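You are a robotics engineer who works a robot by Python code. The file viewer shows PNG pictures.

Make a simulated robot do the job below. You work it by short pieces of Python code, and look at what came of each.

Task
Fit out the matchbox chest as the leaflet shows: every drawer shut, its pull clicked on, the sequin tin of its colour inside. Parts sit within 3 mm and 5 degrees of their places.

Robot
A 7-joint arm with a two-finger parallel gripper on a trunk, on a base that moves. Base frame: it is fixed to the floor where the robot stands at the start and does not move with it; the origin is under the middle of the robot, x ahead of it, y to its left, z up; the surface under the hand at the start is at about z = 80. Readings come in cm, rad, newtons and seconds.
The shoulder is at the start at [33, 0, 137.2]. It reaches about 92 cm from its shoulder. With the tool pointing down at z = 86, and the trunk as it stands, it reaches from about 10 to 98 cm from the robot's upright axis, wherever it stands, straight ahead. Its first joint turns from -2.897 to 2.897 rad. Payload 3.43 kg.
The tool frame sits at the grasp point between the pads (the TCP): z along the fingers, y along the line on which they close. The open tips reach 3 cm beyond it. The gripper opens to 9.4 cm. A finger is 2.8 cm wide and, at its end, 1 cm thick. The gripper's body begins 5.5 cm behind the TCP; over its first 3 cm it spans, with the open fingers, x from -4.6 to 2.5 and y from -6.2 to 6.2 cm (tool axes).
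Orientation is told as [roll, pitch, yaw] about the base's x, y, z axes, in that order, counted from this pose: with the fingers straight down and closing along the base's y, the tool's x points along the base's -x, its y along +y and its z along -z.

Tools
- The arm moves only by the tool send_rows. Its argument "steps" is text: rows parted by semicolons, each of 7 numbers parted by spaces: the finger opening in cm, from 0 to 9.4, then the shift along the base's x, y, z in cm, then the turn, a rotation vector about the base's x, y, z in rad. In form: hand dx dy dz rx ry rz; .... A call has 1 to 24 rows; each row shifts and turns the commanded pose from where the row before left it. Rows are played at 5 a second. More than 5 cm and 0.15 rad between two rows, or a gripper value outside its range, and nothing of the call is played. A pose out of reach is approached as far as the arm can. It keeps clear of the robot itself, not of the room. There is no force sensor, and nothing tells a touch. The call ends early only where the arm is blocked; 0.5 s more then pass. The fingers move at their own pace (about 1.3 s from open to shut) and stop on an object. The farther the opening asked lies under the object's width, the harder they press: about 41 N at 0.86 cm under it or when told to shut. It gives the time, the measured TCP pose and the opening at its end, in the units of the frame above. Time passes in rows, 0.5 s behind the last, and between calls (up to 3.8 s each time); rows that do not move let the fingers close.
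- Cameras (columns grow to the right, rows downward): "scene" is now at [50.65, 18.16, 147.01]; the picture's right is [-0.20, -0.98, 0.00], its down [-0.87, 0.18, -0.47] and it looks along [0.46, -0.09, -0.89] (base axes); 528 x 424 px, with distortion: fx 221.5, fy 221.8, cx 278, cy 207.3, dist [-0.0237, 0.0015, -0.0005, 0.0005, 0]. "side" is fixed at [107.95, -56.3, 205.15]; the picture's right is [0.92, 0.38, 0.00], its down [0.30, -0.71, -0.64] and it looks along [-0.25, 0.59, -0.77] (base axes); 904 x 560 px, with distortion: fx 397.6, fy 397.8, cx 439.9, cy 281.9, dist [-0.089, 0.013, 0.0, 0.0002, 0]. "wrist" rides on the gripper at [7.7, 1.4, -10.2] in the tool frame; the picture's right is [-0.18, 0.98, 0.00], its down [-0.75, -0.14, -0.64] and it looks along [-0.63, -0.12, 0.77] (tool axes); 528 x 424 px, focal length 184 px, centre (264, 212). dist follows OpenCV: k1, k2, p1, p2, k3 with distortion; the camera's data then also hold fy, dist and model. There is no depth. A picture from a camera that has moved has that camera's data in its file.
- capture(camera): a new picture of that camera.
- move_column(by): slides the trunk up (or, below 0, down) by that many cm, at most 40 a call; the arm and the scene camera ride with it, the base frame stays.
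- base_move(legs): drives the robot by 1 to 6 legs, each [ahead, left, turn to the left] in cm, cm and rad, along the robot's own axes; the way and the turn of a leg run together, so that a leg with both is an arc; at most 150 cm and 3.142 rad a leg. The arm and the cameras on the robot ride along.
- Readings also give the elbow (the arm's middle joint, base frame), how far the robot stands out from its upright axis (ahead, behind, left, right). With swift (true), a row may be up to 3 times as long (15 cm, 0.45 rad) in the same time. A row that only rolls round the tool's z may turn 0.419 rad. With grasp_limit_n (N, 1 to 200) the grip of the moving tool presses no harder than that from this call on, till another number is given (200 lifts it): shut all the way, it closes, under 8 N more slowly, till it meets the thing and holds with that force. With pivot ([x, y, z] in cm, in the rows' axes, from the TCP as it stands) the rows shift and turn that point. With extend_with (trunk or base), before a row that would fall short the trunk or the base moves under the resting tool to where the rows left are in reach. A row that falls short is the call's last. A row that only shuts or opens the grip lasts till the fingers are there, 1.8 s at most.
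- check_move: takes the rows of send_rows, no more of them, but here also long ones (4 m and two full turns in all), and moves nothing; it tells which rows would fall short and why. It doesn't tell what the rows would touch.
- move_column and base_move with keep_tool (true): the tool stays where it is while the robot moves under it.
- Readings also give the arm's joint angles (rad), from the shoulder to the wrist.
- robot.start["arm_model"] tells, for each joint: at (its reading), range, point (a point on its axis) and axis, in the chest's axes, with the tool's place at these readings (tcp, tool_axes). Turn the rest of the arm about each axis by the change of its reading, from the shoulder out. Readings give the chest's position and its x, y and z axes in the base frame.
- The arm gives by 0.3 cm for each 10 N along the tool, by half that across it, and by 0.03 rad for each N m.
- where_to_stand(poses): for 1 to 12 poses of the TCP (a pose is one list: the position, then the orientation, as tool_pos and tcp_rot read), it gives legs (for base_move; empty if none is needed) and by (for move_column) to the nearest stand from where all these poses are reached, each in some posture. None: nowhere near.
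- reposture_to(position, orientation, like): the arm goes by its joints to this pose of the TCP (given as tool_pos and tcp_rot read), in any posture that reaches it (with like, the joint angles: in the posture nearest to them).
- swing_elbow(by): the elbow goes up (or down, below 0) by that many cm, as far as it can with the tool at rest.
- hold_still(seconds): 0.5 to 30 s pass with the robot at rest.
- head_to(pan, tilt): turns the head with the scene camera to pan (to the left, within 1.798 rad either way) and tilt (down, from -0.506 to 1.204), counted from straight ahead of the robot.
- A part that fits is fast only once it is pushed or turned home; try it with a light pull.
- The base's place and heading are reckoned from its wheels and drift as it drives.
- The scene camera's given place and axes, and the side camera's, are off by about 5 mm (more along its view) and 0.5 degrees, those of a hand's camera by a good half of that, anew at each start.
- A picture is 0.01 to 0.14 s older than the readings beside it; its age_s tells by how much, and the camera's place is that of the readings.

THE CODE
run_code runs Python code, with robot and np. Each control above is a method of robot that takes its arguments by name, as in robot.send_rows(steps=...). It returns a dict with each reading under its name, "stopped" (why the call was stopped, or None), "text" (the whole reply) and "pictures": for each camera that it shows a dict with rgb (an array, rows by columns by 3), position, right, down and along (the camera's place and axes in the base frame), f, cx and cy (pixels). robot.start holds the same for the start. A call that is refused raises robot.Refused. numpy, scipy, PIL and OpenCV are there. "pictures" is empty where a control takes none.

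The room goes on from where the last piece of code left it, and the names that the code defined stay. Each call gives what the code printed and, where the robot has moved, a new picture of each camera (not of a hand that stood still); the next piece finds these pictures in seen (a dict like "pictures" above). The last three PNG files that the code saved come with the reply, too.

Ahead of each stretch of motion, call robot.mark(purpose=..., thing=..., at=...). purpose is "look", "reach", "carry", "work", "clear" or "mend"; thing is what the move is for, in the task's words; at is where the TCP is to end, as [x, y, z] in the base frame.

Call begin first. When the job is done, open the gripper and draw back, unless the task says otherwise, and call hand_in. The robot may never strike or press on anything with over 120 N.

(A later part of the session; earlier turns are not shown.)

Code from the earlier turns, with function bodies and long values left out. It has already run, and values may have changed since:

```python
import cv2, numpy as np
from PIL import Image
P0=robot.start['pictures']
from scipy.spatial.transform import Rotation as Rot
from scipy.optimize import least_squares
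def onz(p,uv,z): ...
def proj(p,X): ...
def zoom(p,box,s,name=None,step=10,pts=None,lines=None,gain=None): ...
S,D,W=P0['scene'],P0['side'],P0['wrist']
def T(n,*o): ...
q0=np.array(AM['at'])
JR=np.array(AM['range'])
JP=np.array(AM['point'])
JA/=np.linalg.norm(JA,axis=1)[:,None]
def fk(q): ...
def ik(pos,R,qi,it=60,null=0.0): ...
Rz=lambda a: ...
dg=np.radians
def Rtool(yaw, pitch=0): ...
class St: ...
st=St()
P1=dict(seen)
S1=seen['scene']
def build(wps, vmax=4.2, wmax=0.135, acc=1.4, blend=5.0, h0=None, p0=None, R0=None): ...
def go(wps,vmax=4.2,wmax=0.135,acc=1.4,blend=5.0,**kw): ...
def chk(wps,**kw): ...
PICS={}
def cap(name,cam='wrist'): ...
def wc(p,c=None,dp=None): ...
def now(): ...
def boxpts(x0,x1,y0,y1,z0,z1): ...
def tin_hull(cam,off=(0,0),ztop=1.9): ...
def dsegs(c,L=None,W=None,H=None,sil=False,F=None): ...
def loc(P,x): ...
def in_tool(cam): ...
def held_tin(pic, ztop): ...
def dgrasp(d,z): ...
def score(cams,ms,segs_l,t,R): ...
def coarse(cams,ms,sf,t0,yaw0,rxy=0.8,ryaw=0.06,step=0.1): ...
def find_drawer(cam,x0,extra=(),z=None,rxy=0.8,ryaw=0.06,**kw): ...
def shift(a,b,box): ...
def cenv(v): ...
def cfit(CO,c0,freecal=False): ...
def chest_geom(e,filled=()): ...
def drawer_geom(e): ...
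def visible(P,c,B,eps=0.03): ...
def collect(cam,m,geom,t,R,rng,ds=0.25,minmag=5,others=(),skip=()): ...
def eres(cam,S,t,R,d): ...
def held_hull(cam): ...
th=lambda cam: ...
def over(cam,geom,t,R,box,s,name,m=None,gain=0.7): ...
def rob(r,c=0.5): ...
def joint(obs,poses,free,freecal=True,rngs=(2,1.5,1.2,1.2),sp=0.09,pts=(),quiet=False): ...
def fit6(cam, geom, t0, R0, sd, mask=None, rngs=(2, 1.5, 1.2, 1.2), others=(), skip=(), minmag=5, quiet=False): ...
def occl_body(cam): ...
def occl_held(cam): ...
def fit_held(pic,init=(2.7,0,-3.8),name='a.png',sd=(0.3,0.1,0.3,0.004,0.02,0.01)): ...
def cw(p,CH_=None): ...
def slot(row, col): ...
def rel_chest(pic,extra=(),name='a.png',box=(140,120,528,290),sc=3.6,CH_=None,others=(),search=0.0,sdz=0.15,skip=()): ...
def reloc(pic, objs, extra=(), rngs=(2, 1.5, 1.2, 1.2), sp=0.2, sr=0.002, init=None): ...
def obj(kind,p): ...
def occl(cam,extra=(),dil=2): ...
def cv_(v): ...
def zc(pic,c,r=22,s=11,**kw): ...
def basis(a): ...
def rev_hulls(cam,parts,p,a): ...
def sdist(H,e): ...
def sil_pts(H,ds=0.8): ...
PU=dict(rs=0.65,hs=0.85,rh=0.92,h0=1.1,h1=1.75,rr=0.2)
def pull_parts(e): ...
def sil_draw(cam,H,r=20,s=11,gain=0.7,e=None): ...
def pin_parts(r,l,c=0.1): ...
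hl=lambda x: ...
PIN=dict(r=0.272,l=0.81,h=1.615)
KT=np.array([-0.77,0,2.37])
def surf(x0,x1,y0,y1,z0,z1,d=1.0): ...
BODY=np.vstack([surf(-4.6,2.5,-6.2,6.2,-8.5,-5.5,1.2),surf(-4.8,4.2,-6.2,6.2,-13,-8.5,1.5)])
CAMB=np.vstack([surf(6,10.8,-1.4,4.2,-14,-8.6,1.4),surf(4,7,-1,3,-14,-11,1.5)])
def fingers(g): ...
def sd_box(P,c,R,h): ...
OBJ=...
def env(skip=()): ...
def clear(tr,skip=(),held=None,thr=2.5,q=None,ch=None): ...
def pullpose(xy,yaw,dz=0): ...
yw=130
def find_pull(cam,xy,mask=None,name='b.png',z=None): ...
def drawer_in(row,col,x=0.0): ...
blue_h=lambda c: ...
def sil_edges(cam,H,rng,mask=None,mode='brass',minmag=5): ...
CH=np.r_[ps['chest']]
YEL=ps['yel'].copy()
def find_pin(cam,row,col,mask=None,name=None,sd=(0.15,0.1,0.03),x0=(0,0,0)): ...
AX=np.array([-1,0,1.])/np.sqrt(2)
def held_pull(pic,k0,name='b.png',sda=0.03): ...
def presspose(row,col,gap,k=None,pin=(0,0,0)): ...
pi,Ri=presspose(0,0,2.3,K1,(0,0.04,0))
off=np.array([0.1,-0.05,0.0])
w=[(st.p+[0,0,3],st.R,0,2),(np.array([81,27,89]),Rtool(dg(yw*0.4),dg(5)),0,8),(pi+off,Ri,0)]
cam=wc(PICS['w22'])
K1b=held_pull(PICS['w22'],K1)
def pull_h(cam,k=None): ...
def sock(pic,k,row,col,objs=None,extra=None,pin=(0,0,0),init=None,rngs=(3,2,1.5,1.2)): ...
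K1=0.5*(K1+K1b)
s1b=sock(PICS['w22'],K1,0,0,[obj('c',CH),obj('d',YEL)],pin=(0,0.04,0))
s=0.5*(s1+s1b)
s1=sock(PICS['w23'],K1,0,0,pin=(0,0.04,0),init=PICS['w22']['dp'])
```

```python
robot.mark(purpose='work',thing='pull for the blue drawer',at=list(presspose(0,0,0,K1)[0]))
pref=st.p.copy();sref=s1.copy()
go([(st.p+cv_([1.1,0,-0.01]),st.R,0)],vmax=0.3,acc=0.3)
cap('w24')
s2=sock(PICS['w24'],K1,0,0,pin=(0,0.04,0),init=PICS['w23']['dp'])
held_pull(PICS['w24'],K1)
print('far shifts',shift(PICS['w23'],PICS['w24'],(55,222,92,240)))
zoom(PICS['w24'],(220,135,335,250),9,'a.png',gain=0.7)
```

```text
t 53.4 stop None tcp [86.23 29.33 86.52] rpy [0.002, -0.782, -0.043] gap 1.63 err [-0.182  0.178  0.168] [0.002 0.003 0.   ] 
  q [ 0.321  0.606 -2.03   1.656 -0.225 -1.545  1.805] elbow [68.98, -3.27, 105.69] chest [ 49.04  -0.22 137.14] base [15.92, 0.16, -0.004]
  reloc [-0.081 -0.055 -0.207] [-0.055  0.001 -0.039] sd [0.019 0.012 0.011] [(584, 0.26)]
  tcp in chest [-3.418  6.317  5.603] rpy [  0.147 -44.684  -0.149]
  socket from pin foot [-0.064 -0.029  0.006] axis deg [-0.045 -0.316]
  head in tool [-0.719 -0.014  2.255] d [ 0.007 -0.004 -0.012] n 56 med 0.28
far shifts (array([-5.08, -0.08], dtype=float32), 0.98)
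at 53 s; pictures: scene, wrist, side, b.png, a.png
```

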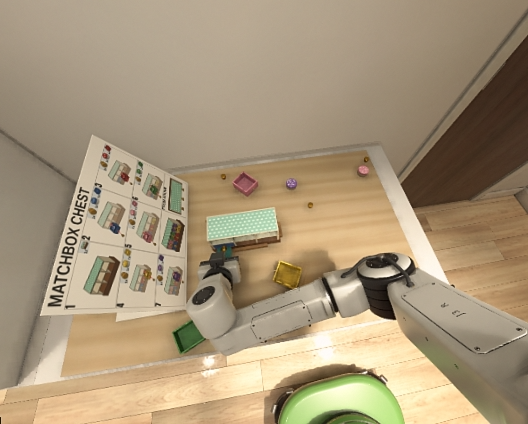

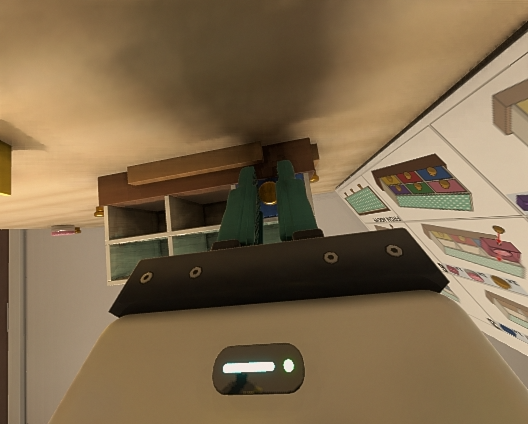

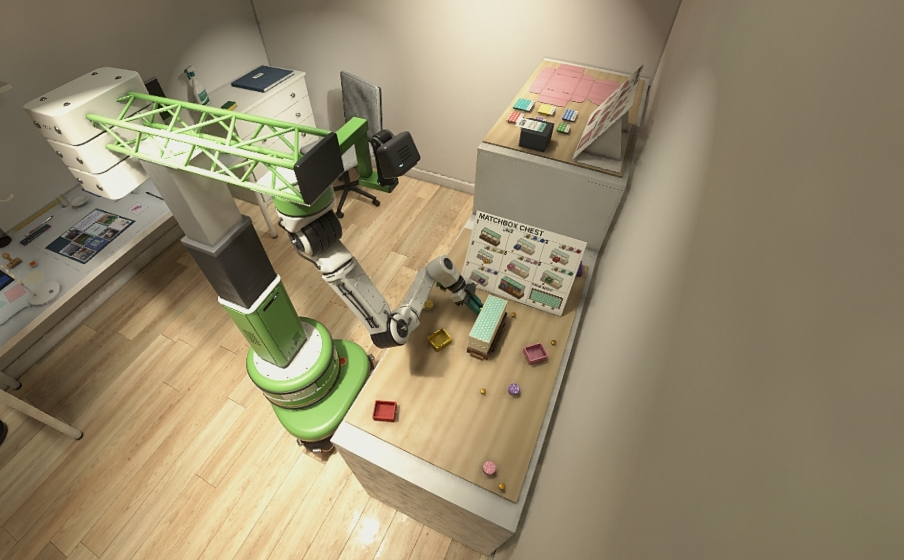

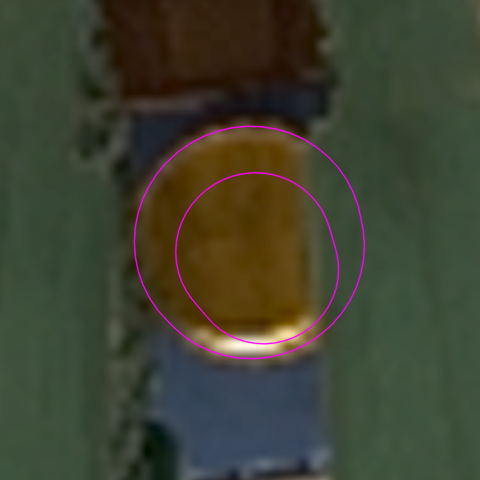

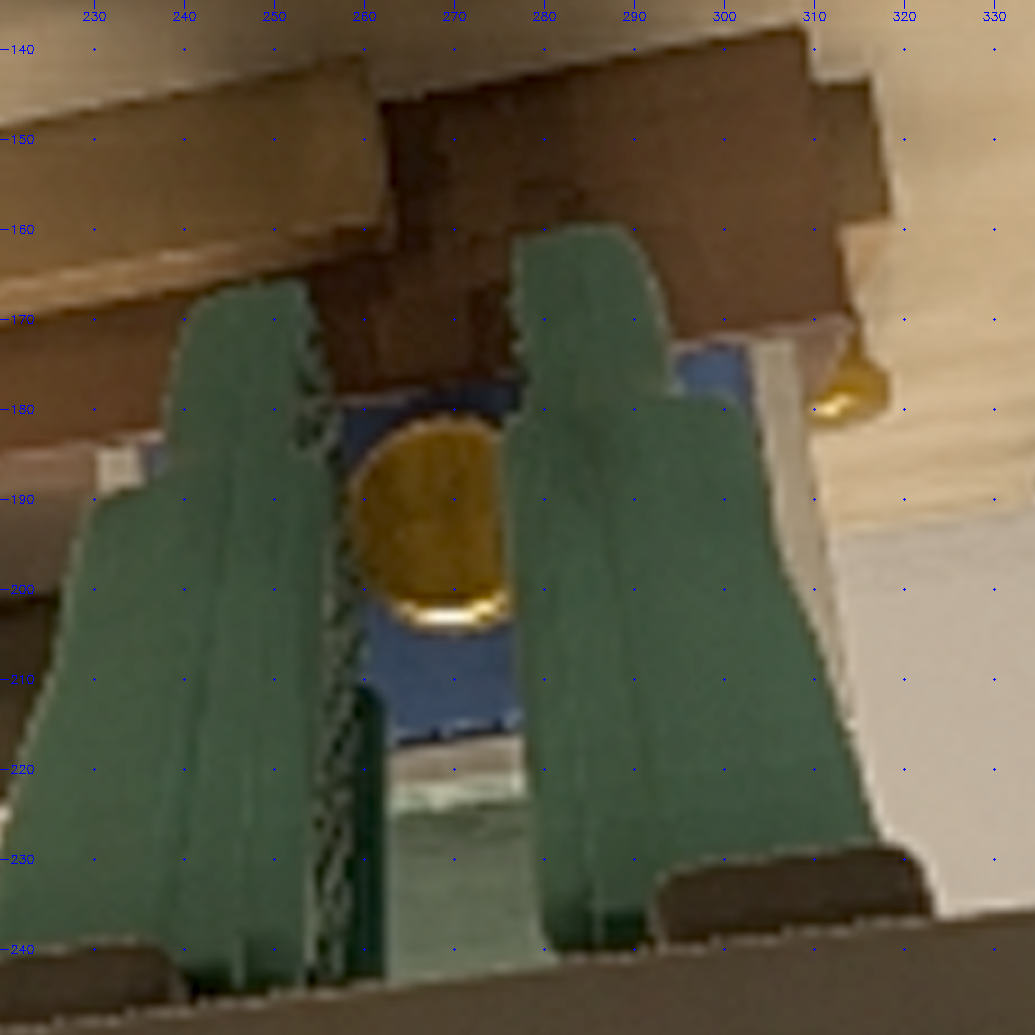

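```python
go([(st.p+cv_([0.45,0,-0.05]),st.R,0)],vmax=0.2,acc=0.2)
cap('w25')
s3=sock(PICS['w25'],K1,0,0,pin=(0,0.04,0),init=PICS['w24']['dp'])
held_pull(PICS['w25'],K1)
zoom(PICS['w25'],(220,135,335,250),9,'a.png',gain=0.7)
```

```text
t 54.3 stop None tcp [86.37 29.37 86.47] rpy [0.002, -0.782, -0.046] gap 1.63 err [-0.492  0.237  0.168] [ 0.002  0.003 -0.003] 
  q [ 0.318  0.604 -2.025  1.653 -0.225 -1.543  1.805] elbow [68.85, -3.29, 105.61] chest [ 48.99  -0.23 137.15] base [15.91, 0.16, -0.004]
  reloc [-0.149 -0.156 -0.182] [ 0.016 -0.001 -0.056] sd [0.019 0.013 0.011] [(591, 0.25)]
  tcp in chest [-3.316  6.336  5.617] rpy [  0.176 -44.766  -0.267]
  socket from pin foot [ 0.04  -0.015  0.025] axis deg [-0.143 -0.234]
  head in tool [-0.719 -0.014  2.256] d [ 0.006 -0.004 -0.012] n 56 med 0.25
at 54 s; pictures: scene, wrist, side, b.png, a.png
```

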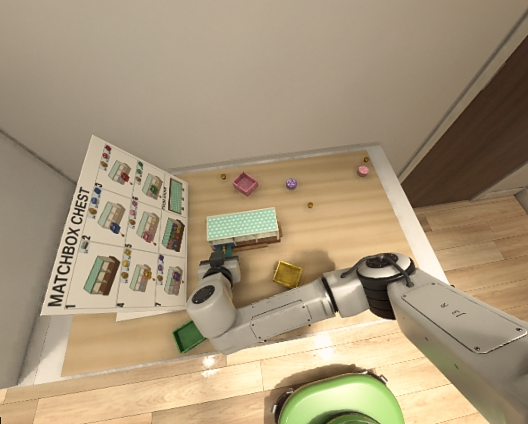

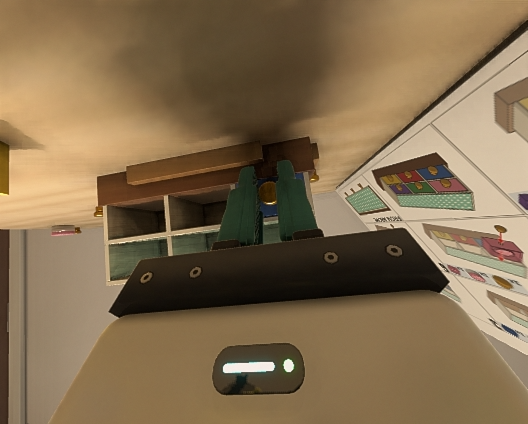

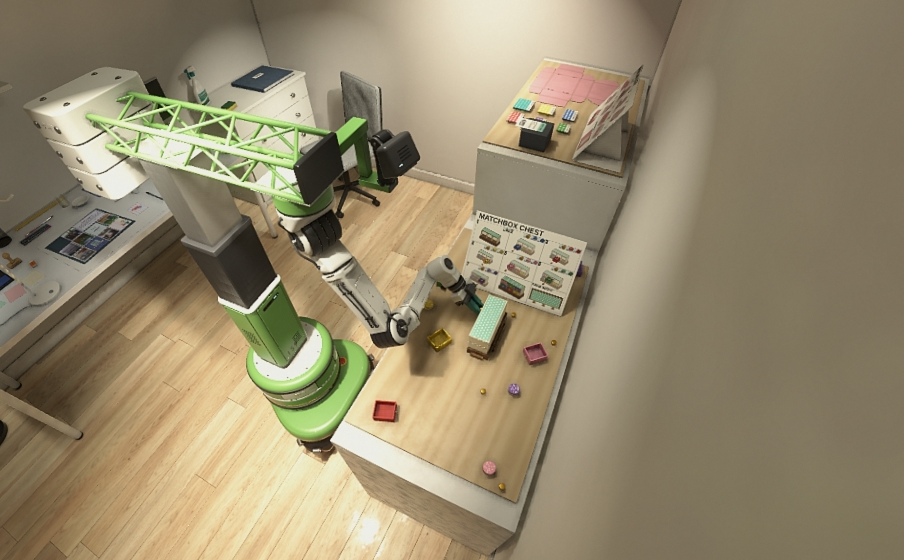

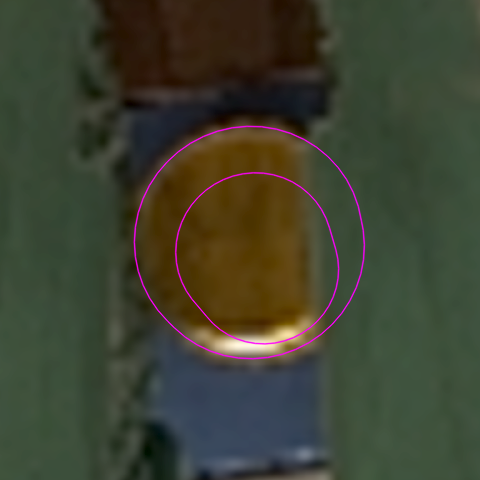

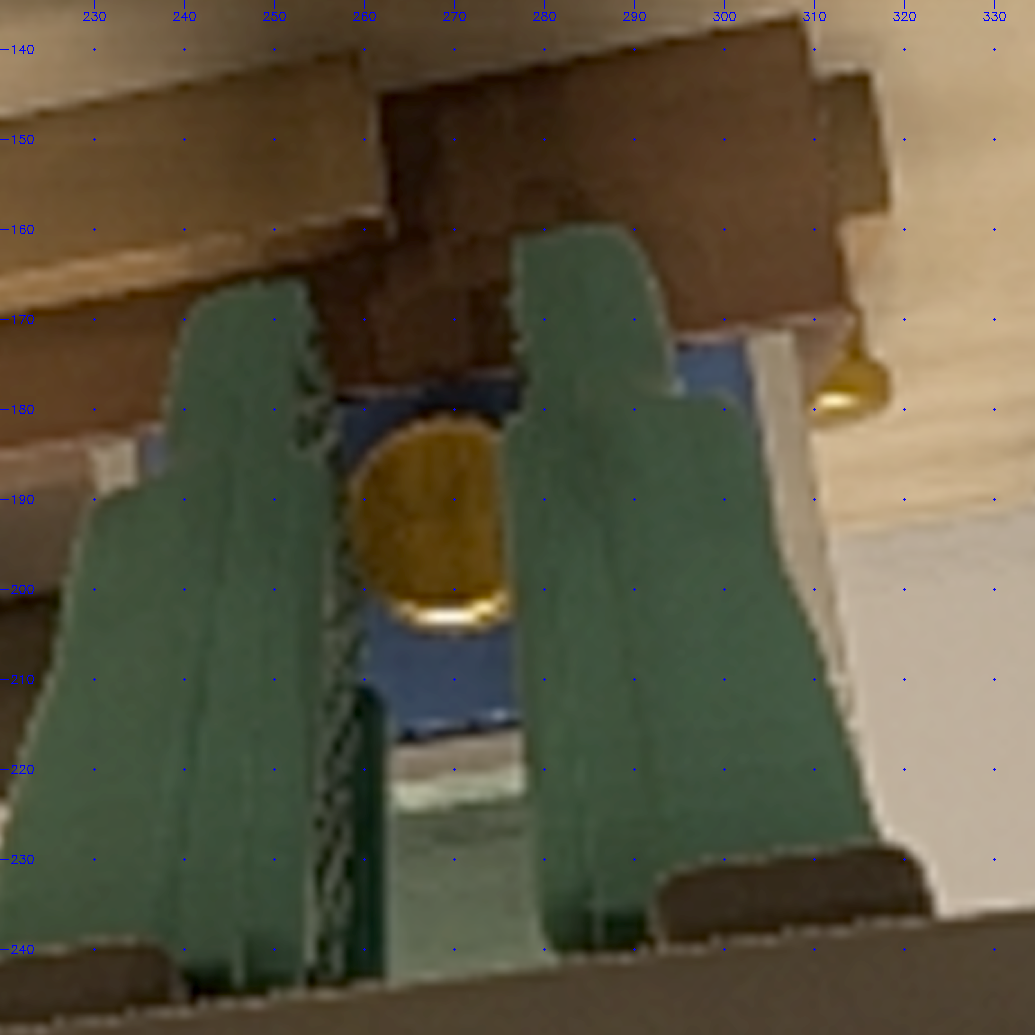

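```python
print('chest shift in side view',shift(P0['side'],seen['side'],(478,305,502,358)))
pin_=st.p.copy()
go([(st.p+cv_([-1.25,0,0.05]),st.R,0)],vmax=0.4,acc=0.3)
cap('w26')
s4=sock(PICS['w26'],K1,0,0,pin=(0,0.04,0),init=PICS['w24']['dp'],extra=lambda c:[cw([0,0,0])+boxpts(-1,0,3.4,9.2,2.9,6.1)@Rz(CH[2]).T])
held_pull(PICS['w26'],K1,None)
Image.fromarray(np.hstack([zoom(PICS[n],(225,150,320,235),8,gain=0.7) for n in('w25','w26')])).save('a.png')
```

```text
chest shift in side view (array([0.36, 0.71], dtype=float32), 0.961)
t 55.7 stop None tcp [85.52 29.33 86.39] rpy [0.003, -0.787, -0.045] gap 1.63 err [-0.093  0.145  0.038] [ 0.002 -0.002 -0.001] 
  q [ 0.325  0.592 -2.037  1.663 -0.243 -1.555  1.806] elbow [68.3, -3.2, 105.34] chest [ 49.05  -0.23 137.14] base [15.93, 0.16, -0.004]
  reloc [-0.128 -0.097 -0.12 ] [ 0.052  0.006 -0.034] sd [0.02  0.014 0.013] [(553, 0.23)]
  tcp in chest [-4.067  6.328  5.613] rpy [  0.178 -44.918  -0.206]
  socket from pin foot [-0.709 -0.02   0.029] axis deg [-0.08  -0.082]
  head in tool [-0.716 -0.013  2.255] d [ 0.008 -0.003 -0.014] n 56 med 0.3
at 56 s; pictures: scene, wrist, side, a.png
```

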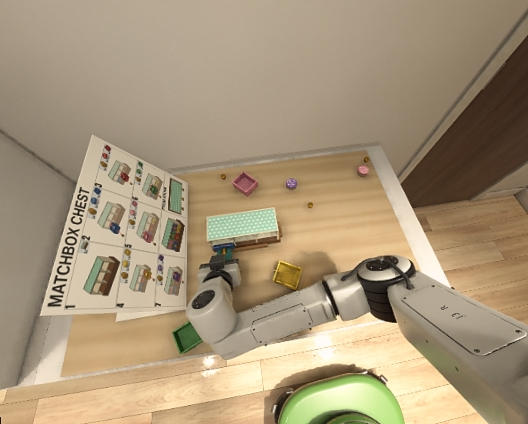

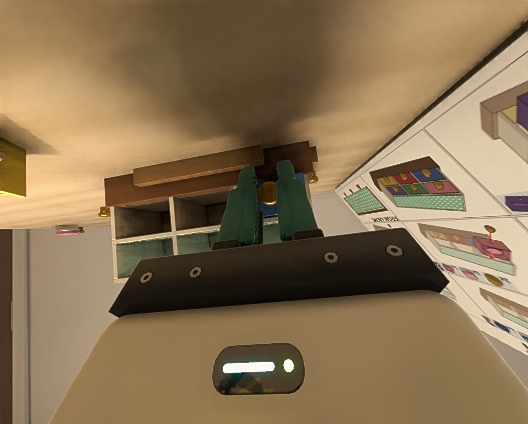

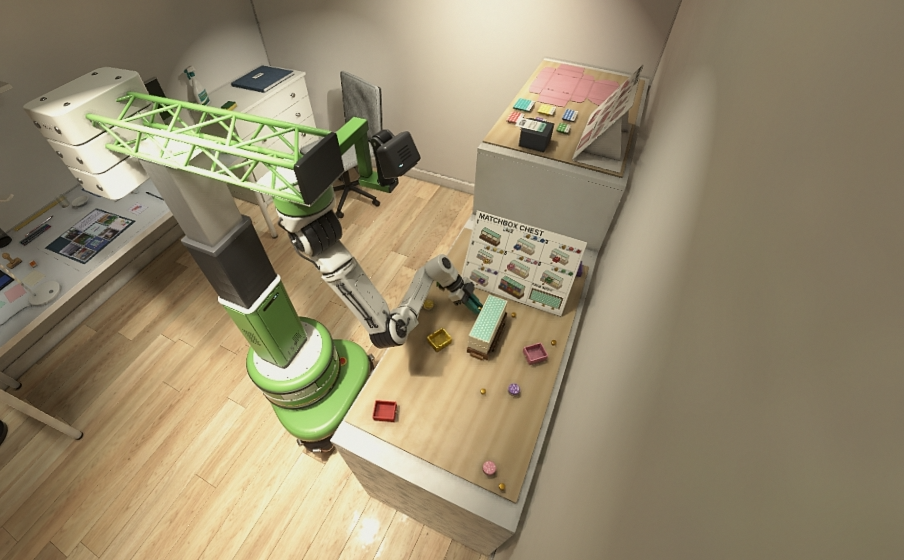

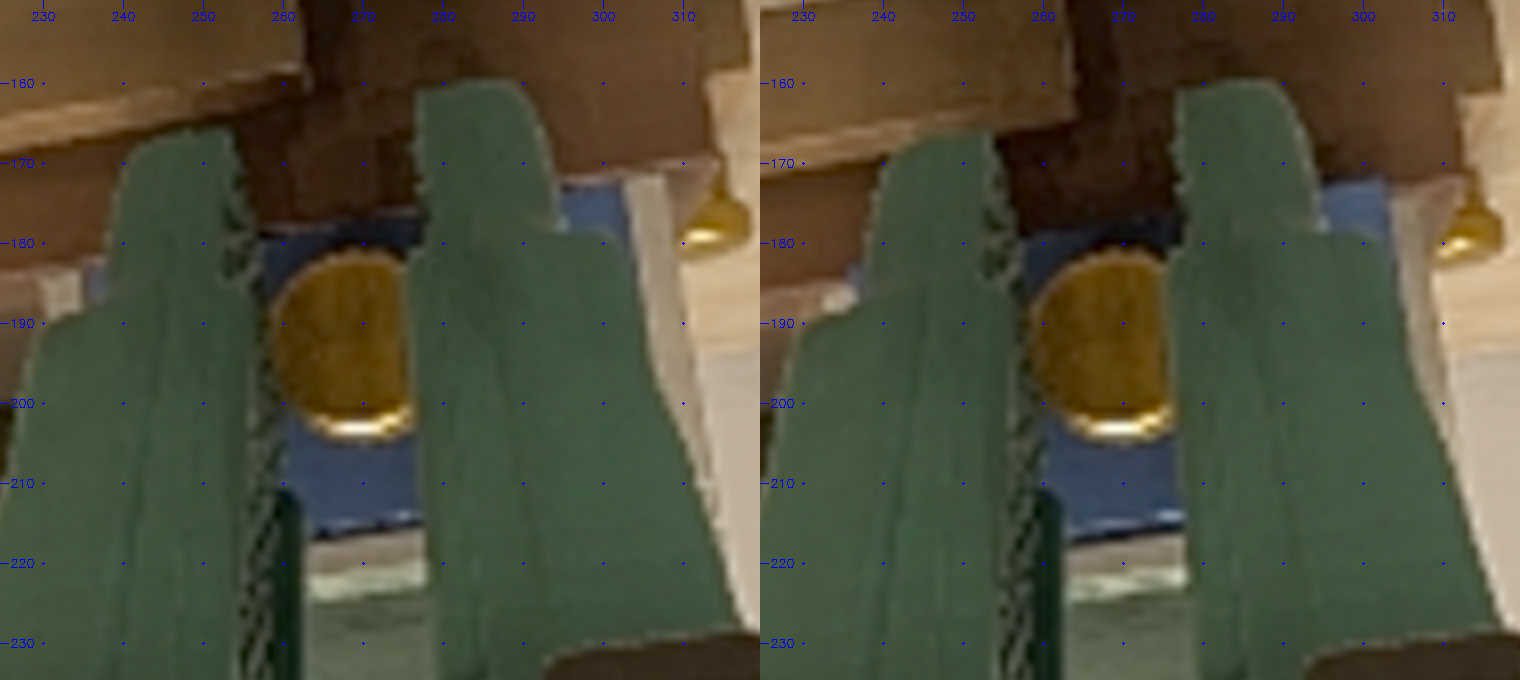

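```python
go([(pin_+cv_([0.12,0,0]),st.R,0)],vmax=0.4,acc=0.3)
cap('w27')
s5=sock(PICS['w27'],K1,0,0,pin=(0,0.04,0),init=PICS['w25']['dp'])
sd_=robot.capture(camera='side')['pictures']['side']
print('side: chest',shift(P0['side'],sd_,(466,328,492,358)),'top',shift(P0['side'],sd_,(484,310,498,335)),'pink',shift(P0['side'],sd_,(520,340,550,368)))
sc_=robot.capture(camera='scene')['pictures']['scene']
print('scene: chest',shift(S1,sc_,(240,205,284,232)),'pink',shift(S1,sc_,(230,168,262,198)))
Image.fromarray(np.hstack([zoom(p,(455,290,515,365),10,step=0) for p in(P0['side'],sd_)])).save('a.png')
```

```text
t 56.7 stop None tcp [86.38 29.32 86.36] rpy [0.001, -0.778, -0.046] gap 1.63 err [-0.602  0.192  0.058] [ 0.001  0.007 -0.004] 
  q [ 0.321  0.597 -2.018  1.653 -0.229 -1.541  1.796] elbow [68.42, -3.0, 105.75] chest [ 48.96  -0.17 137.18] base [15.91, 0.16, -0.004]
  reloc [-0.147 -0.093 -0.101] [ 0.015 -0.008 -0.046] sd [0.018 0.012 0.011] [(591, 0.24)]
  tcp in chest [-3.306  6.309  5.627] rpy [  0.09  -44.615  -0.245]
  socket from pin foot [ 0.046 -0.046  0.026] axis deg [-0.181 -0.385]
side: chest (array([0.13, 0.06], dtype=float32), 0.995) top (array([-0.18,  2.21], dtype=float32), 0.936) pink (array([-0.03,  0.01], dtype=float32), 0.999)
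scene: chest (array([-0.1 , -0.37], dtype=float32), 0.908) pink (array([-0. , -0.1], dtype=float32), 0.982)
at 57 s; pictures: scene, wrist, side, a.png
```

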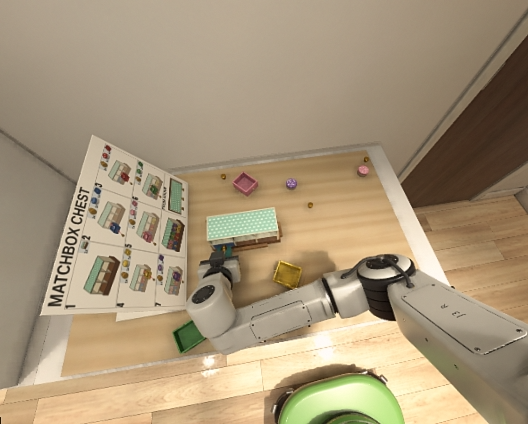

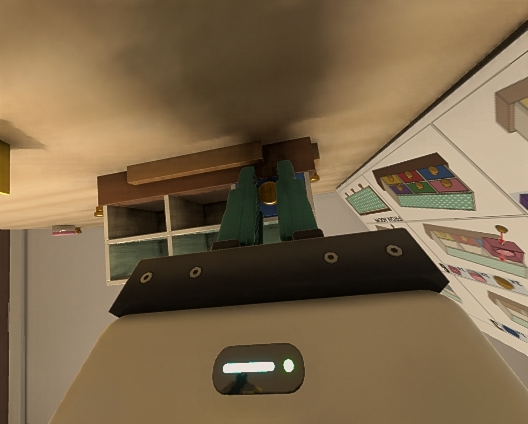

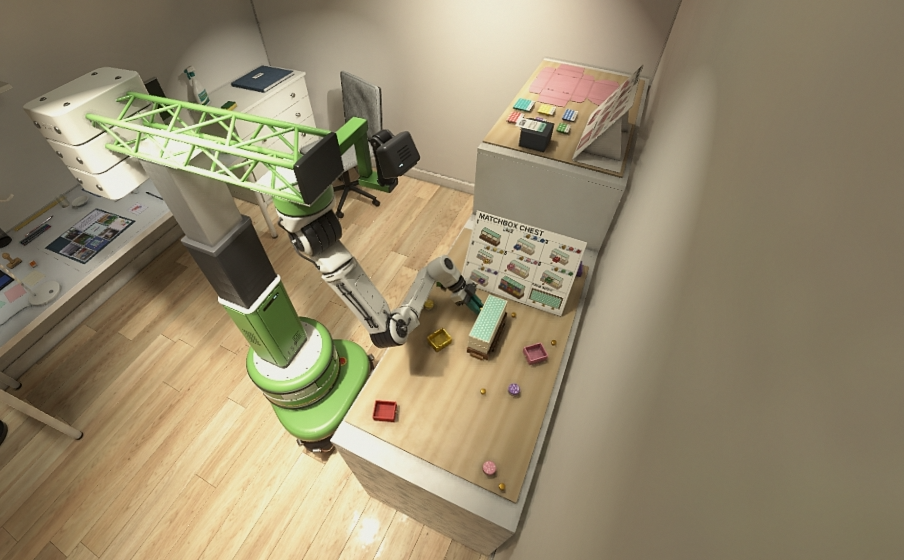

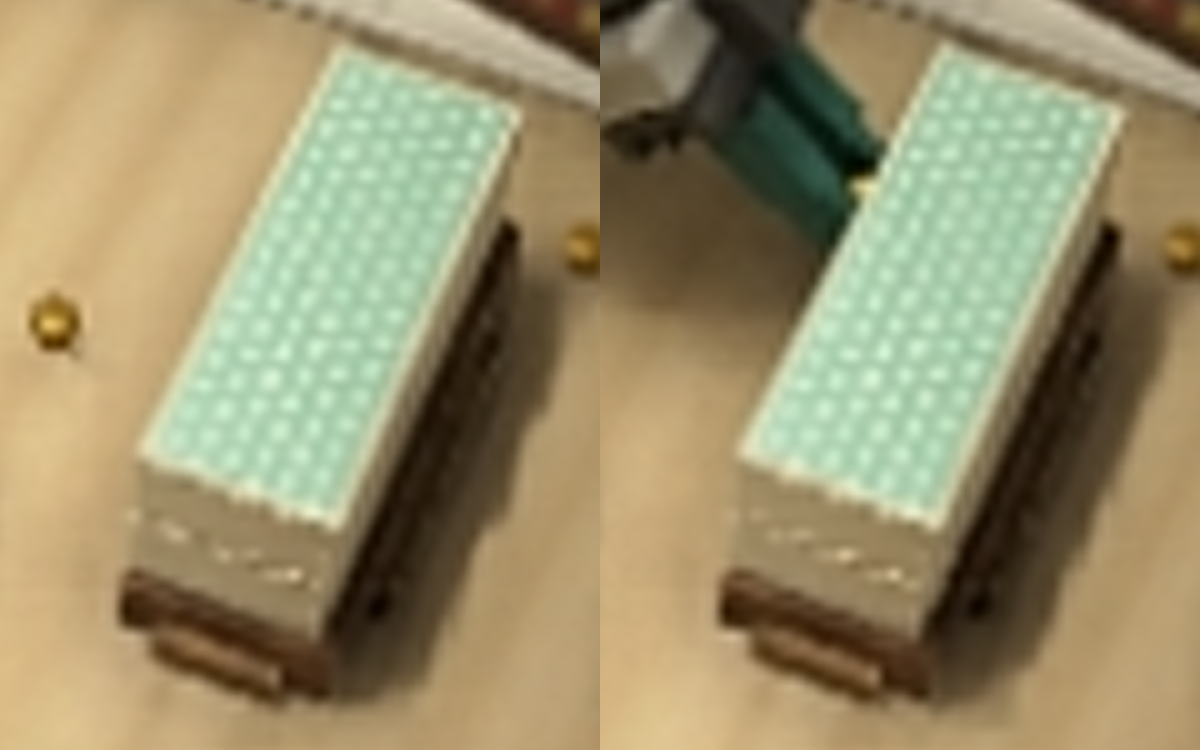

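```python
print('chair',onz(D,(340,213),3),onz(D,(377,203),3),onz(D,(318,197),3))
print('cabinet',T('cab front',(S,(0,130)),(D,(478,148))) if 0 else '', onz(S1,(20,386),80.5),onz(S,(48,316),80.5))
def seg_clear(p0,R0,wps,ch,q):
    return clear(build(wps,p0=np.array(p0,float),R0=R0,h0=5),skip=('gtin',),q=q,ch=np.array(ch,float),thr=3.5)
qs,_,_=ik(np.array([68,20,96.])-st.ch,Rtool(0),st.q,it=40)
for by in(50,62,72):
  for tx,bx,tz in((90,49,137),(102,55,133),(114,60,125)):
    ch=np.array([bx,by,tz]);p0=np.array([68,20,96.])-st.ch+ch
    print('shoulder',ch,'target',tx,'start',p0)
    seg_clear(p0,Rtool(0),[([p0[0]+8,66,93],Rtool(0),5,8),([tx,66,91],Rtool(0),5,3),([tx,66,84.6],Rtool(0),5)],ch,qs)
```

```text
chair [-55.458 133.343   3.   ] [-34.389 155.013   3.   ] [-83.153 143.711   3.   ]
cabinet  [65.416 83.23  80.5  ] [64.513 80.327 80.5  ]
shoulder [ 49  50 137] target 90 start [68.04 70.17 95.82]
  rows 10 ik err 0.0 joint margin 0.0 q [ 0.53  0.35 -1.33  1.68  0.34 -1.76  0.85] | near: fore-leaflet -5.6@7, fing-table 1.0@9, wrist-leaflet 2.0@7, body-leaflet 2.5@3, fing-leafbase 2.8@9
shoulder [ 55  50 133] target 102 start [74.04 70.17 91.82]
  rows 12 ik err 0.0 joint margin 0.0 q [ 0.32  0.49 -1.1   1.58  0.44 -1.8   0.83] | near: fore-leaflet -5.8@8, upper-leaflet -1.2@11, fing-table 1.0@11, wrist-leaflet 2.5@9, body-leaflet 2.7@4, fing-leafbase 3.2@11
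shoulder [ 60  50 125] target 114 start [79.04 70.17 83.82]
  rows 14 ik err 0.0 joint margin 0.0 q [ 0.21  0.72 -0.98  1.48  0.61 -1.87  0.84] | near: fore-leaflet -5.6@12, upper-leaflet -3.5@13, fing-table 0.9@0, body-leaflet 2.9@5, wrist-leaflet 3.0@12, upper-green 3.8@0, upper-chest 4.3@3, wrist-wall 4.9@11, fore-green 5.3@0, fore-chest 5.8@3, wrist-cabinet 5.9@0
shoulder [ 49  62 137] target 90 start [68.04 82.17 95.82]
  rows 12 ik err 0.0 joint margin 0.0 q [ 1.02  0.33 -1.55  1.78  0.34 -1.77  0.6 ] | near: body-cabinet -5.7@0, wrist-cabinet -5.0@0, fore-cabinet -4.9@0, fore-leaflet -4.4@8, fing-cabinet -3.2@0, fing-table 1.0@11, cam-cabinet 1.3@1, wrist-leaflet 1.6@9, body-leaflet 2.7@6, fing-leafbase 2.8@11
shoulder [ 55  62 133] target 102 start [74.04 82.17 91.82]
  rows 14 ik err 0.0 joint margin 0.0 q [ 0.72  0.48 -1.28  1.69  0.47 -1.81  0.65] | near: body-cabinet -6.0@0, fore-leaflet -5.7@11, wrist-cabinet -5.3@0, fore-cabinet -5.1@0, fing-cabinet -3.7@0, upper-leaflet -2.6@11, cam-cabinet -2.5@0, fing-table 1.0@13, wrist-leaflet 2.2@11, body-leaflet 2.8@6, fing-leafbase 3.2@13
shoulder [ 60  62 125] target 114 start [79.04 82.17 83.82]
  rows 16 ik err 4.8 joint margin 0.0 q [ 0.51  0.69 -1.08  1.59  0.64 -1.89  0.68] | near: upper-leaflet -7.2@15, body-cabinet -6.3@0, fore-leaflet -5.9@13, wrist-cabinet -5.6@0, fore-cabinet -5.4@0, fing-cabinet -4.0@0, cam-cabinet -3.9@0, fing-table 0.6@0, wrist-leaflet 2.7@13, body-leaflet 2.9@7, wrist-wall 5.1@13, upper-green 5.5@0, upper-leafbase 5.8@0
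shoulder [ 49  72 137] target 90 start [68.04 92.17 95.82]
  rows 14 ik err 0.0 joint margin 0.0 q [ 1.27  0.39 -1.62  1.78  0.4  -1.75  0.42] | near: fore-cabinet -8.5@2, wrist-cabinet -8.4@2, body-cabinet -7.8@2, fing-cabinet -4.7@2, fore-leaflet -1.8@10, cam-cabinet -0.5@3, fing-table 1.0@13, wrist-leaflet 1.3@11, body-leaflet 2.6@8, fing-leafbase 2.8@13, upper-leaflet 5.0@0
shoulder [ 55  72 133] target 102 start [74.04 92.17 91.82]
  rows 16 ik err 0.0 joint margin 0.0 q [ 0.96  0.53 -1.35  1.69  0.53 -1.78  0.48] | near: wrist-cabinet -12.7@1, body-cabinet -12.5@1, fore-cabinet -11.8@0, fing-cabinet -9.4@1, fore-leaflet -5.7@11, cam-cabinet -5.0@2, upper-leaflet -1.4@12, fing-table 1.0@15, wrist-leaflet 1.9@13, body-leaflet 2.9@8, fing-leafbase 3.2@15
shoulder [ 60  72 125] target 114 start [79.04 92.17 83.82]
  rows 18 ik err 7.25 joint margin 0.0 q [ 0.69  0.69 -1.06  1.58  0.63 -1.89  0.49] | near: body-cabinet -16.2@0, wrist-cabinet -15.5@0, fore-cabinet -15.3@0, fing-cabinet -13.6@0, cam-cabinet -8.8@1, upper-leaflet -6.5@13, fore-leaflet -5.7@13, fing-table 1.0@17, wrist-leaflet 2.4@15, body-leaflet 2.9@9, wrist-wall 5.5@15, upper-leafbase 5.7@0, upper-cabinet 5.7@17, upper-table 6.0@0
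at 57 s; pictures: none, as the robot has not moved
```

```python
def link_frames(q):
    R=np.eye(3);t=np.zeros(3);out=[]
    for i in range(7):
        Ri=Rot.from_rotvec(JA[i]*(q[i]-q0[i])).as_matrix();t=R@(JP[i]-Ri@JP[i])+t;R=R@Ri;out.append((R.copy(),t.copy()))
    return out
def armspheres(q,ch):
    p,R,pts,ax=fk(q);pts=pts+ch;w=pts[5];f=ax[4];a6=ax[5];S=[]
    for s in np.linspace(0,1,6): S.append((*(w-f*20*s+a6*FOFF*(1 if s<0.85 else 0.6)),3.9))
    for s in np.linspace(0,1,4): S.append((*(pts[4]+(pts[3]-pts[4])*s),4.8))
    for s in(-0.3,0.3,0.9): S.append((*(w+a6*FOFF*s),4.3))
    S.append((*pts[6],4.0));S.append((*pts[3],6.0))
    for s in np.linspace(0,1,8): S.append((*(pts[1]+(pts[3]-pts[1])*s),6.2))
    return np.array(S)
FOFF=-4.5
def draw_arm(p,q,ch,box,s):
    im=zoom(p,box,s,step=0)
    for x,y,z,r in armspheres(q,ch):
        uv=proj(p,[x,y,z])[0];d=(np.array([x,y,z])-p['position'])@p['along']
        if d>8: cv2.circle(im,(int((uv[0]-box[0])*s),int((uv[1]-box[1])*s)),int(r*p['f']/d*s),(255,0,255),1,cv2.LINE_AA)
    pp,R,_,_=fk(q)
    for P,col in((BODY,(0,0,255)),(CAMB,(255,0,0))):
        for u,v in proj(p,P@R.T+pp+ch): cv2.circle(im,(int((u-box[0])*s),int((v-box[1])*s)),1,col,-1)
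    return im
Image.fromarray(draw_arm(sc_,st.q,st.ch,(160,220,528,424),3.5)).save('a.png')
Image.fromarray(draw_arm(sd_,st.q,st.ch,(290,200,500,370),6)).save('b.png')
Image.fromarray(draw_arm(P1['side'],q0,np.array([49.19,-0.31,137.2]),(180,190,440,410),5)).save('c.png')
```

```text
at 57 s; pictures: a.png, b.png, c.png
```

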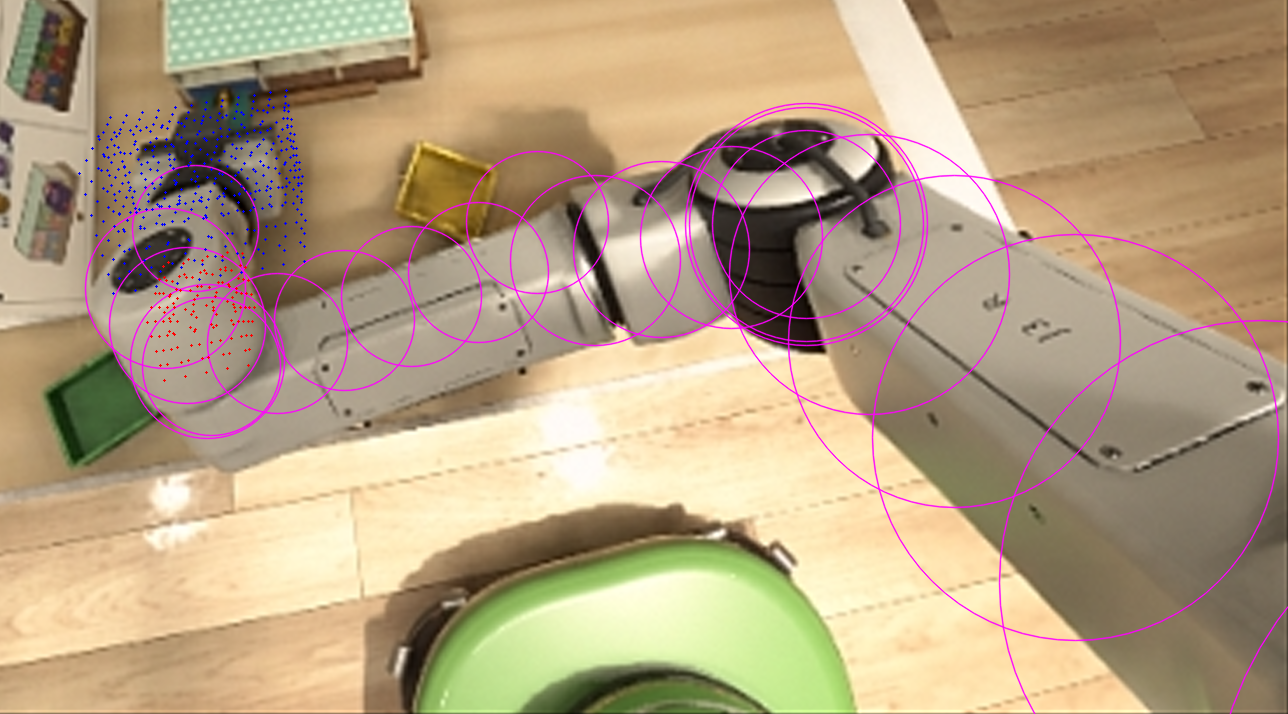

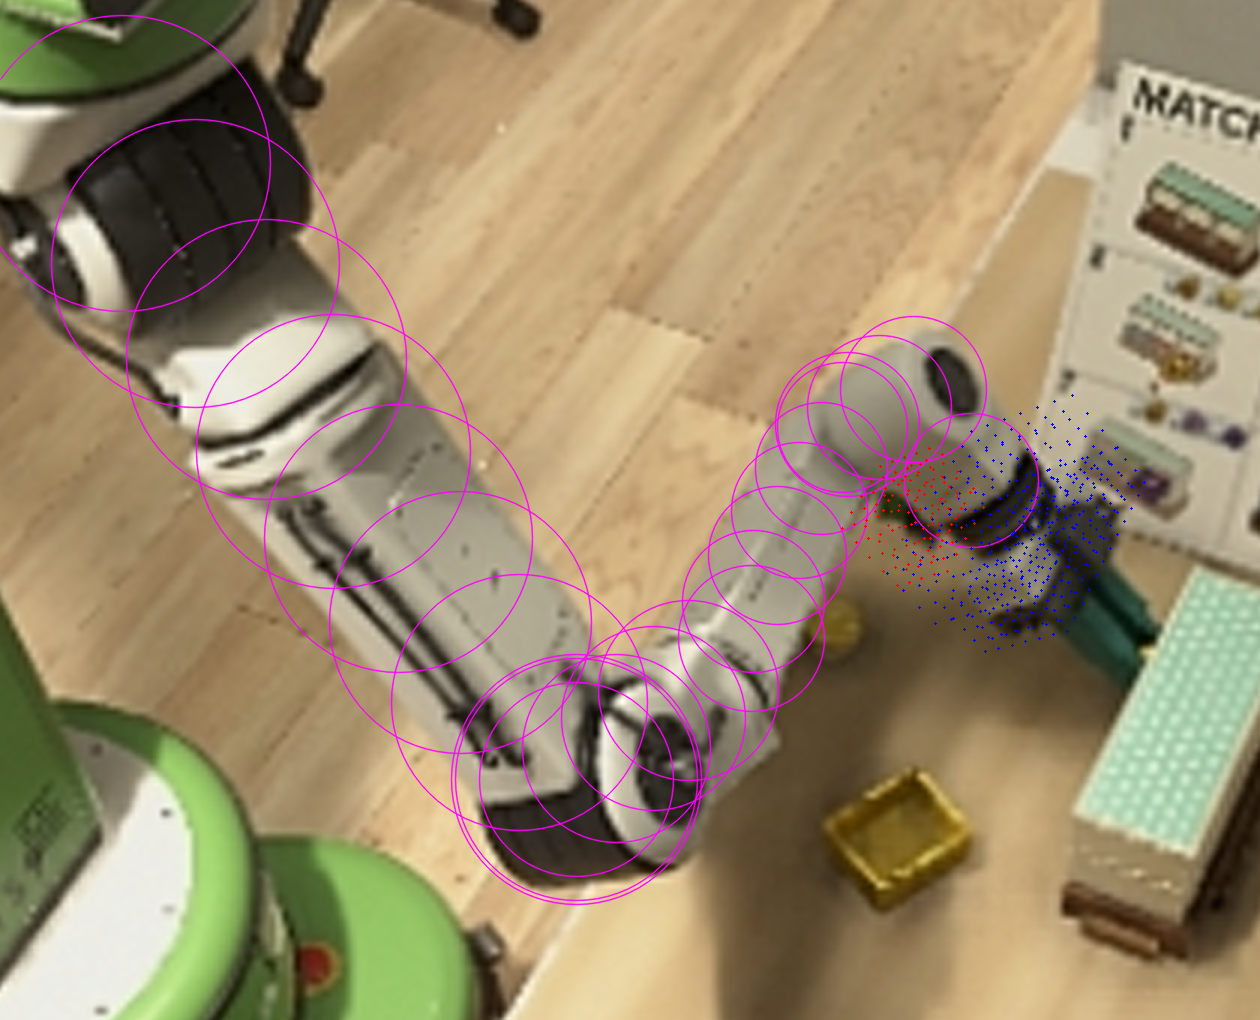

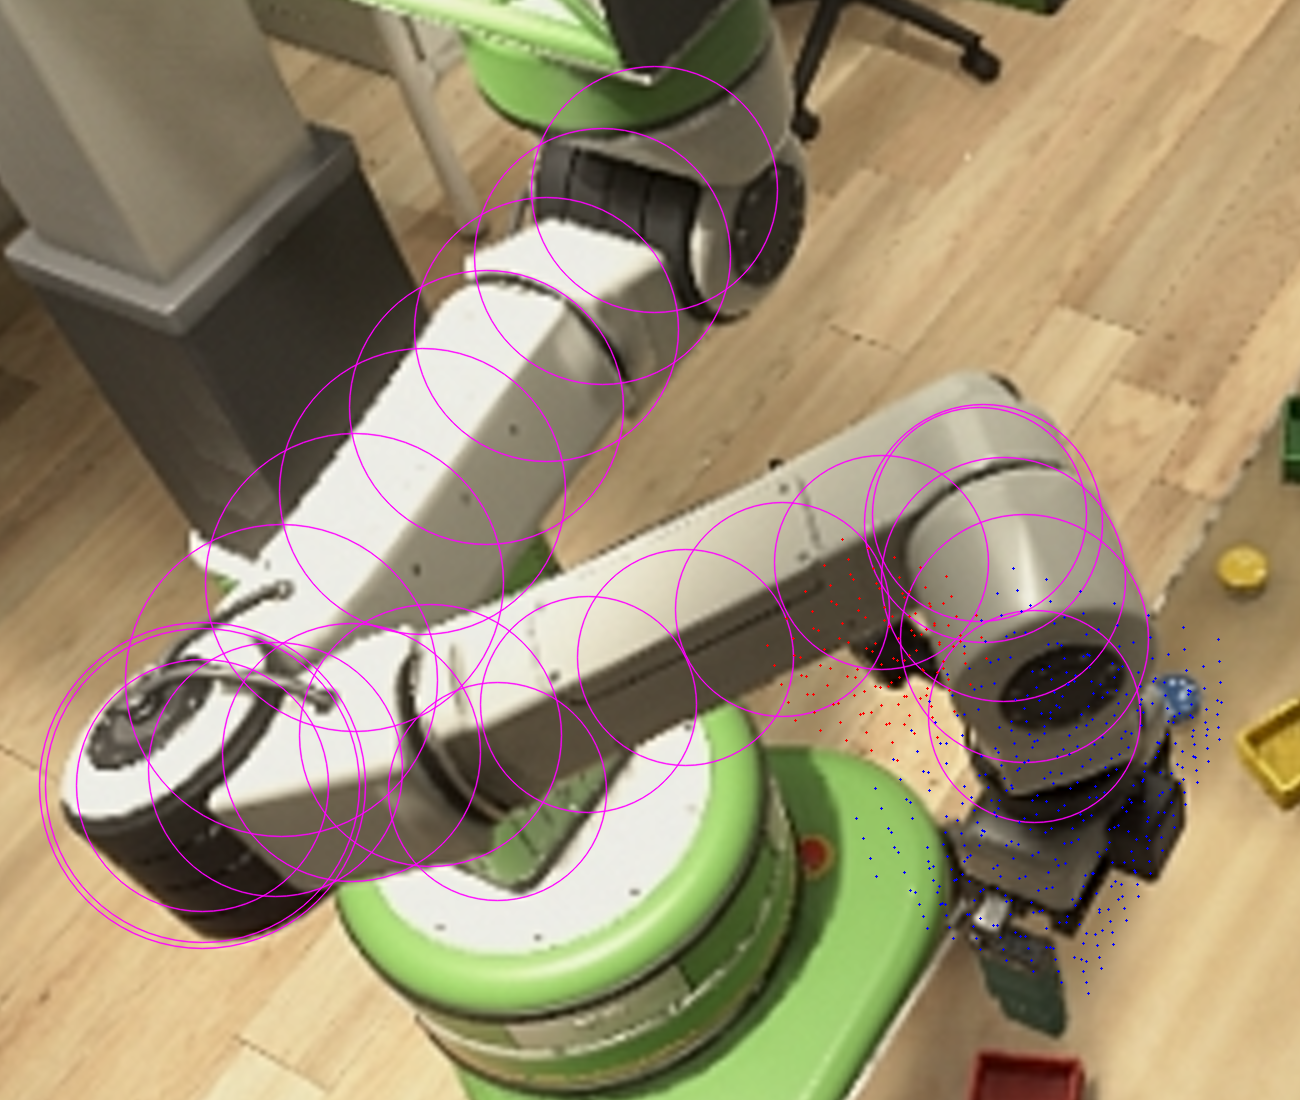

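```python
def armspheres(q,ch):
    p,R,pts,ax=fk(q);pts=pts+ch;w=pts[5];a6=ax[5];S=[]
    for s in np.linspace(0,1,9): S.append((*(pts[4]+(w-6.3*a6-pts[4])*s),3.9))
    for s in np.linspace(0,1,4): S.append((*(pts[4]+(pts[3]-pts[4])*s),4.8))
    for s in(1.5,-1.5,-4): S.append((*(w+a6*s),4.3))
    S.append((*pts[6],4.0));S+=[(*(pts[3]+ax[3]*s),5.3) for s in(-2,2)]
    for s in np.linspace(0,1,10): S.append((*(pts[1]+(pts[3]-pts[1])*s),5.8))
    return np.array(S)
def armclear(q,ch,E=None):
    E=E or env();A=armspheres(q,ch);d={k:(sd_box(A[:,:3],*b)-A[:,3]).min() for k,b in E.items()};k=min(d,key=d.get);return k,round(d[k],1)
def clear(tr,skip=(),held=None,thr=2.5,q=None,ch=None,quiet=False):
    E=env(skip);best={};q=st.q.copy() if q is None else q;ch=st.ch if ch is None else ch;emax=0;lim=9
    for i,(h,p,R) in enumerate(tr):
        q,e,pts=ik(p-ch,R,q,it=10);emax=max(emax,e);lim=min(lim,np.min(np.minimum(q-JR[:,0],JR[:,1]-q)));A=armspheres(q,ch)
        parts={'fing':(fingers(max(h,1.7))@R.T+p,0),'body':(BODY@R.T+p,0),'cam':(CAMB@R.T+p,0),'arm':(A[:,:3],A[:,3])}
        if held is not None: parts['held']=(held@R.T+p,0)
        for pn,(P,r) in parts.items():
            for en,b in E.items():
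                d=(sd_box(P,*b)-r).min()
                if d<best.get((pn,en),(99,))[0]: best[(pn,en)]=(d,i)
    if not quiet: print('  rows',len(tr),'ik err',round(emax,2),'margin',round(lim,2),'q',np.round(q,2),'elbow',np.round(pts[3]+ch),'| near:',', '.join('%s-%s %.1f@%d'%(*k,*v) for k,v in sorted(best.items(),key=lambda kv:kv[1][0]) if v[0]<(thr if k[0]!='arm' else thr+4)))
    return q
w0=[(st.p+cv_([-3.5,0,0.5]),st.R,3.2,2),([82,29,98],Rtool(0,dg(15)),4,8),([88,30,114],Rtool(0),5)]
qa=clear(build(w0));chk(w0)
for by in(45,55,62):
  ch=st.ch+[0,by,0];q=qa.copy()
  for s in np.linspace(0,1,15): q,e,_=ik(np.array([88,30,114.])-(st.ch+[0,by*s,0]),Rtool(0),q,it=10)
  print('base y',by,np.round(q,2),round(e,2))
  for tx in(88,98,108):
    clear(build([([tx,66,114],Rtool(0),5,6),([tx,66,84.6],Rtool(0),5)],p0=np.array([88,30,114.]),R0=Rtool(0),h0=5),skip=('gtin','table','leafbase'),q=q,ch=ch)
```

```text
rows 12 ik err 0.0 margin 0.01 q [ 0.15  1.12 -1.29  2.01  1.25 -2.    1.73] elbow [ 83.  -2. 122.] | near: fing-chest 0.3@0, fing-plinth 0.8@0
12 rows; every row is in reach
  my ik [ 0.15  1.12 -1.29  2.01  1.25 -2.    1.73] 0.0 elbow [ 83.  -2. 122.] lowest 105
base y 45 [ 1.32  1.11 -1.38  2.29  1.33 -2.01  0.88] 0.0
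  rows 19 ik err 0.0 margin 0.0 q [ 0.35  0.33 -1.25  1.66  0.32 -1.76  0.95] elbow [ 63.  44. 102.] | near: arm-leaflet -3.5@15, body-leaflet 2.3@14
  rows 19 ik err 0.0 margin 0.0 q [ 0.02  0.52 -0.88  1.29  0.4  -1.64  0.82] elbow [ 70.  47. 106.] | near: arm-leaflet -4.2@16
  rows 20 ik err 0.0 margin 0.0 q [-0.24  0.87 -0.72  0.59  0.55 -1.35  0.63] elbow [ 78.  54. 115.] | near: arm-leaflet -2.0@17, arm-cabinet 5.5@19
base y 55 [ 1.44  1.12 -1.33  2.13  1.28 -2.    0.58] 0.0
  rows 19 ik err 0.0 margin 0.0 q [ 0.84  0.26 -1.49  1.78  0.26 -1.79  0.71] elbow [ 58.  50. 101.] | near: arm-leaflet -2.0@14, body-leaflet 2.3@14
  rows 19 ik err 0.0 margin 0.0 q [ 0.33  0.45 -0.98  1.44  0.37 -1.69  0.66] elbow [ 67.  52. 105.] | near: arm-leaflet -4.7@15, arm-cabinet 6.0@18
  rows 20 ik err 0.0 margin 0.01 q [ 0.02  0.73 -0.74  0.88  0.47 -1.48  0.53] elbow [ 76.  57. 111.] | near: arm-leaflet -2.6@18, arm-cabinet 5.1@19
base y 62 [ 1.47  1.12 -1.27  1.97  1.24 -2.    0.36] 0.0
  rows 19 ik err 0.0 margin 0.0 q [ 1.13  0.23 -1.61  1.82  0.24 -1.8   0.53] elbow [ 56.  56. 101.] | near: arm-leaflet -0.8@14, body-leaflet 2.3@14, arm-cabinet 6.0@18
  rows 19 ik err 0.0 margin 0.01 q [ 0.51  0.43 -1.03  1.48  0.36 -1.7   0.52] elbow [ 65.  56. 104.] | near: arm-leaflet -4.9@14, arm-cabinet 5.5@18
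  rows 20 ik err 0.0 margin 0.01 q [ 0.17  0.7  -0.75  0.95  0.45 -1.51  0.42] elbow [ 75.  60. 111.] | near: arm-leaflet -2.1@16, arm-cabinet 4.8@19
at 57 s; pictures: scene, wrist, side
```

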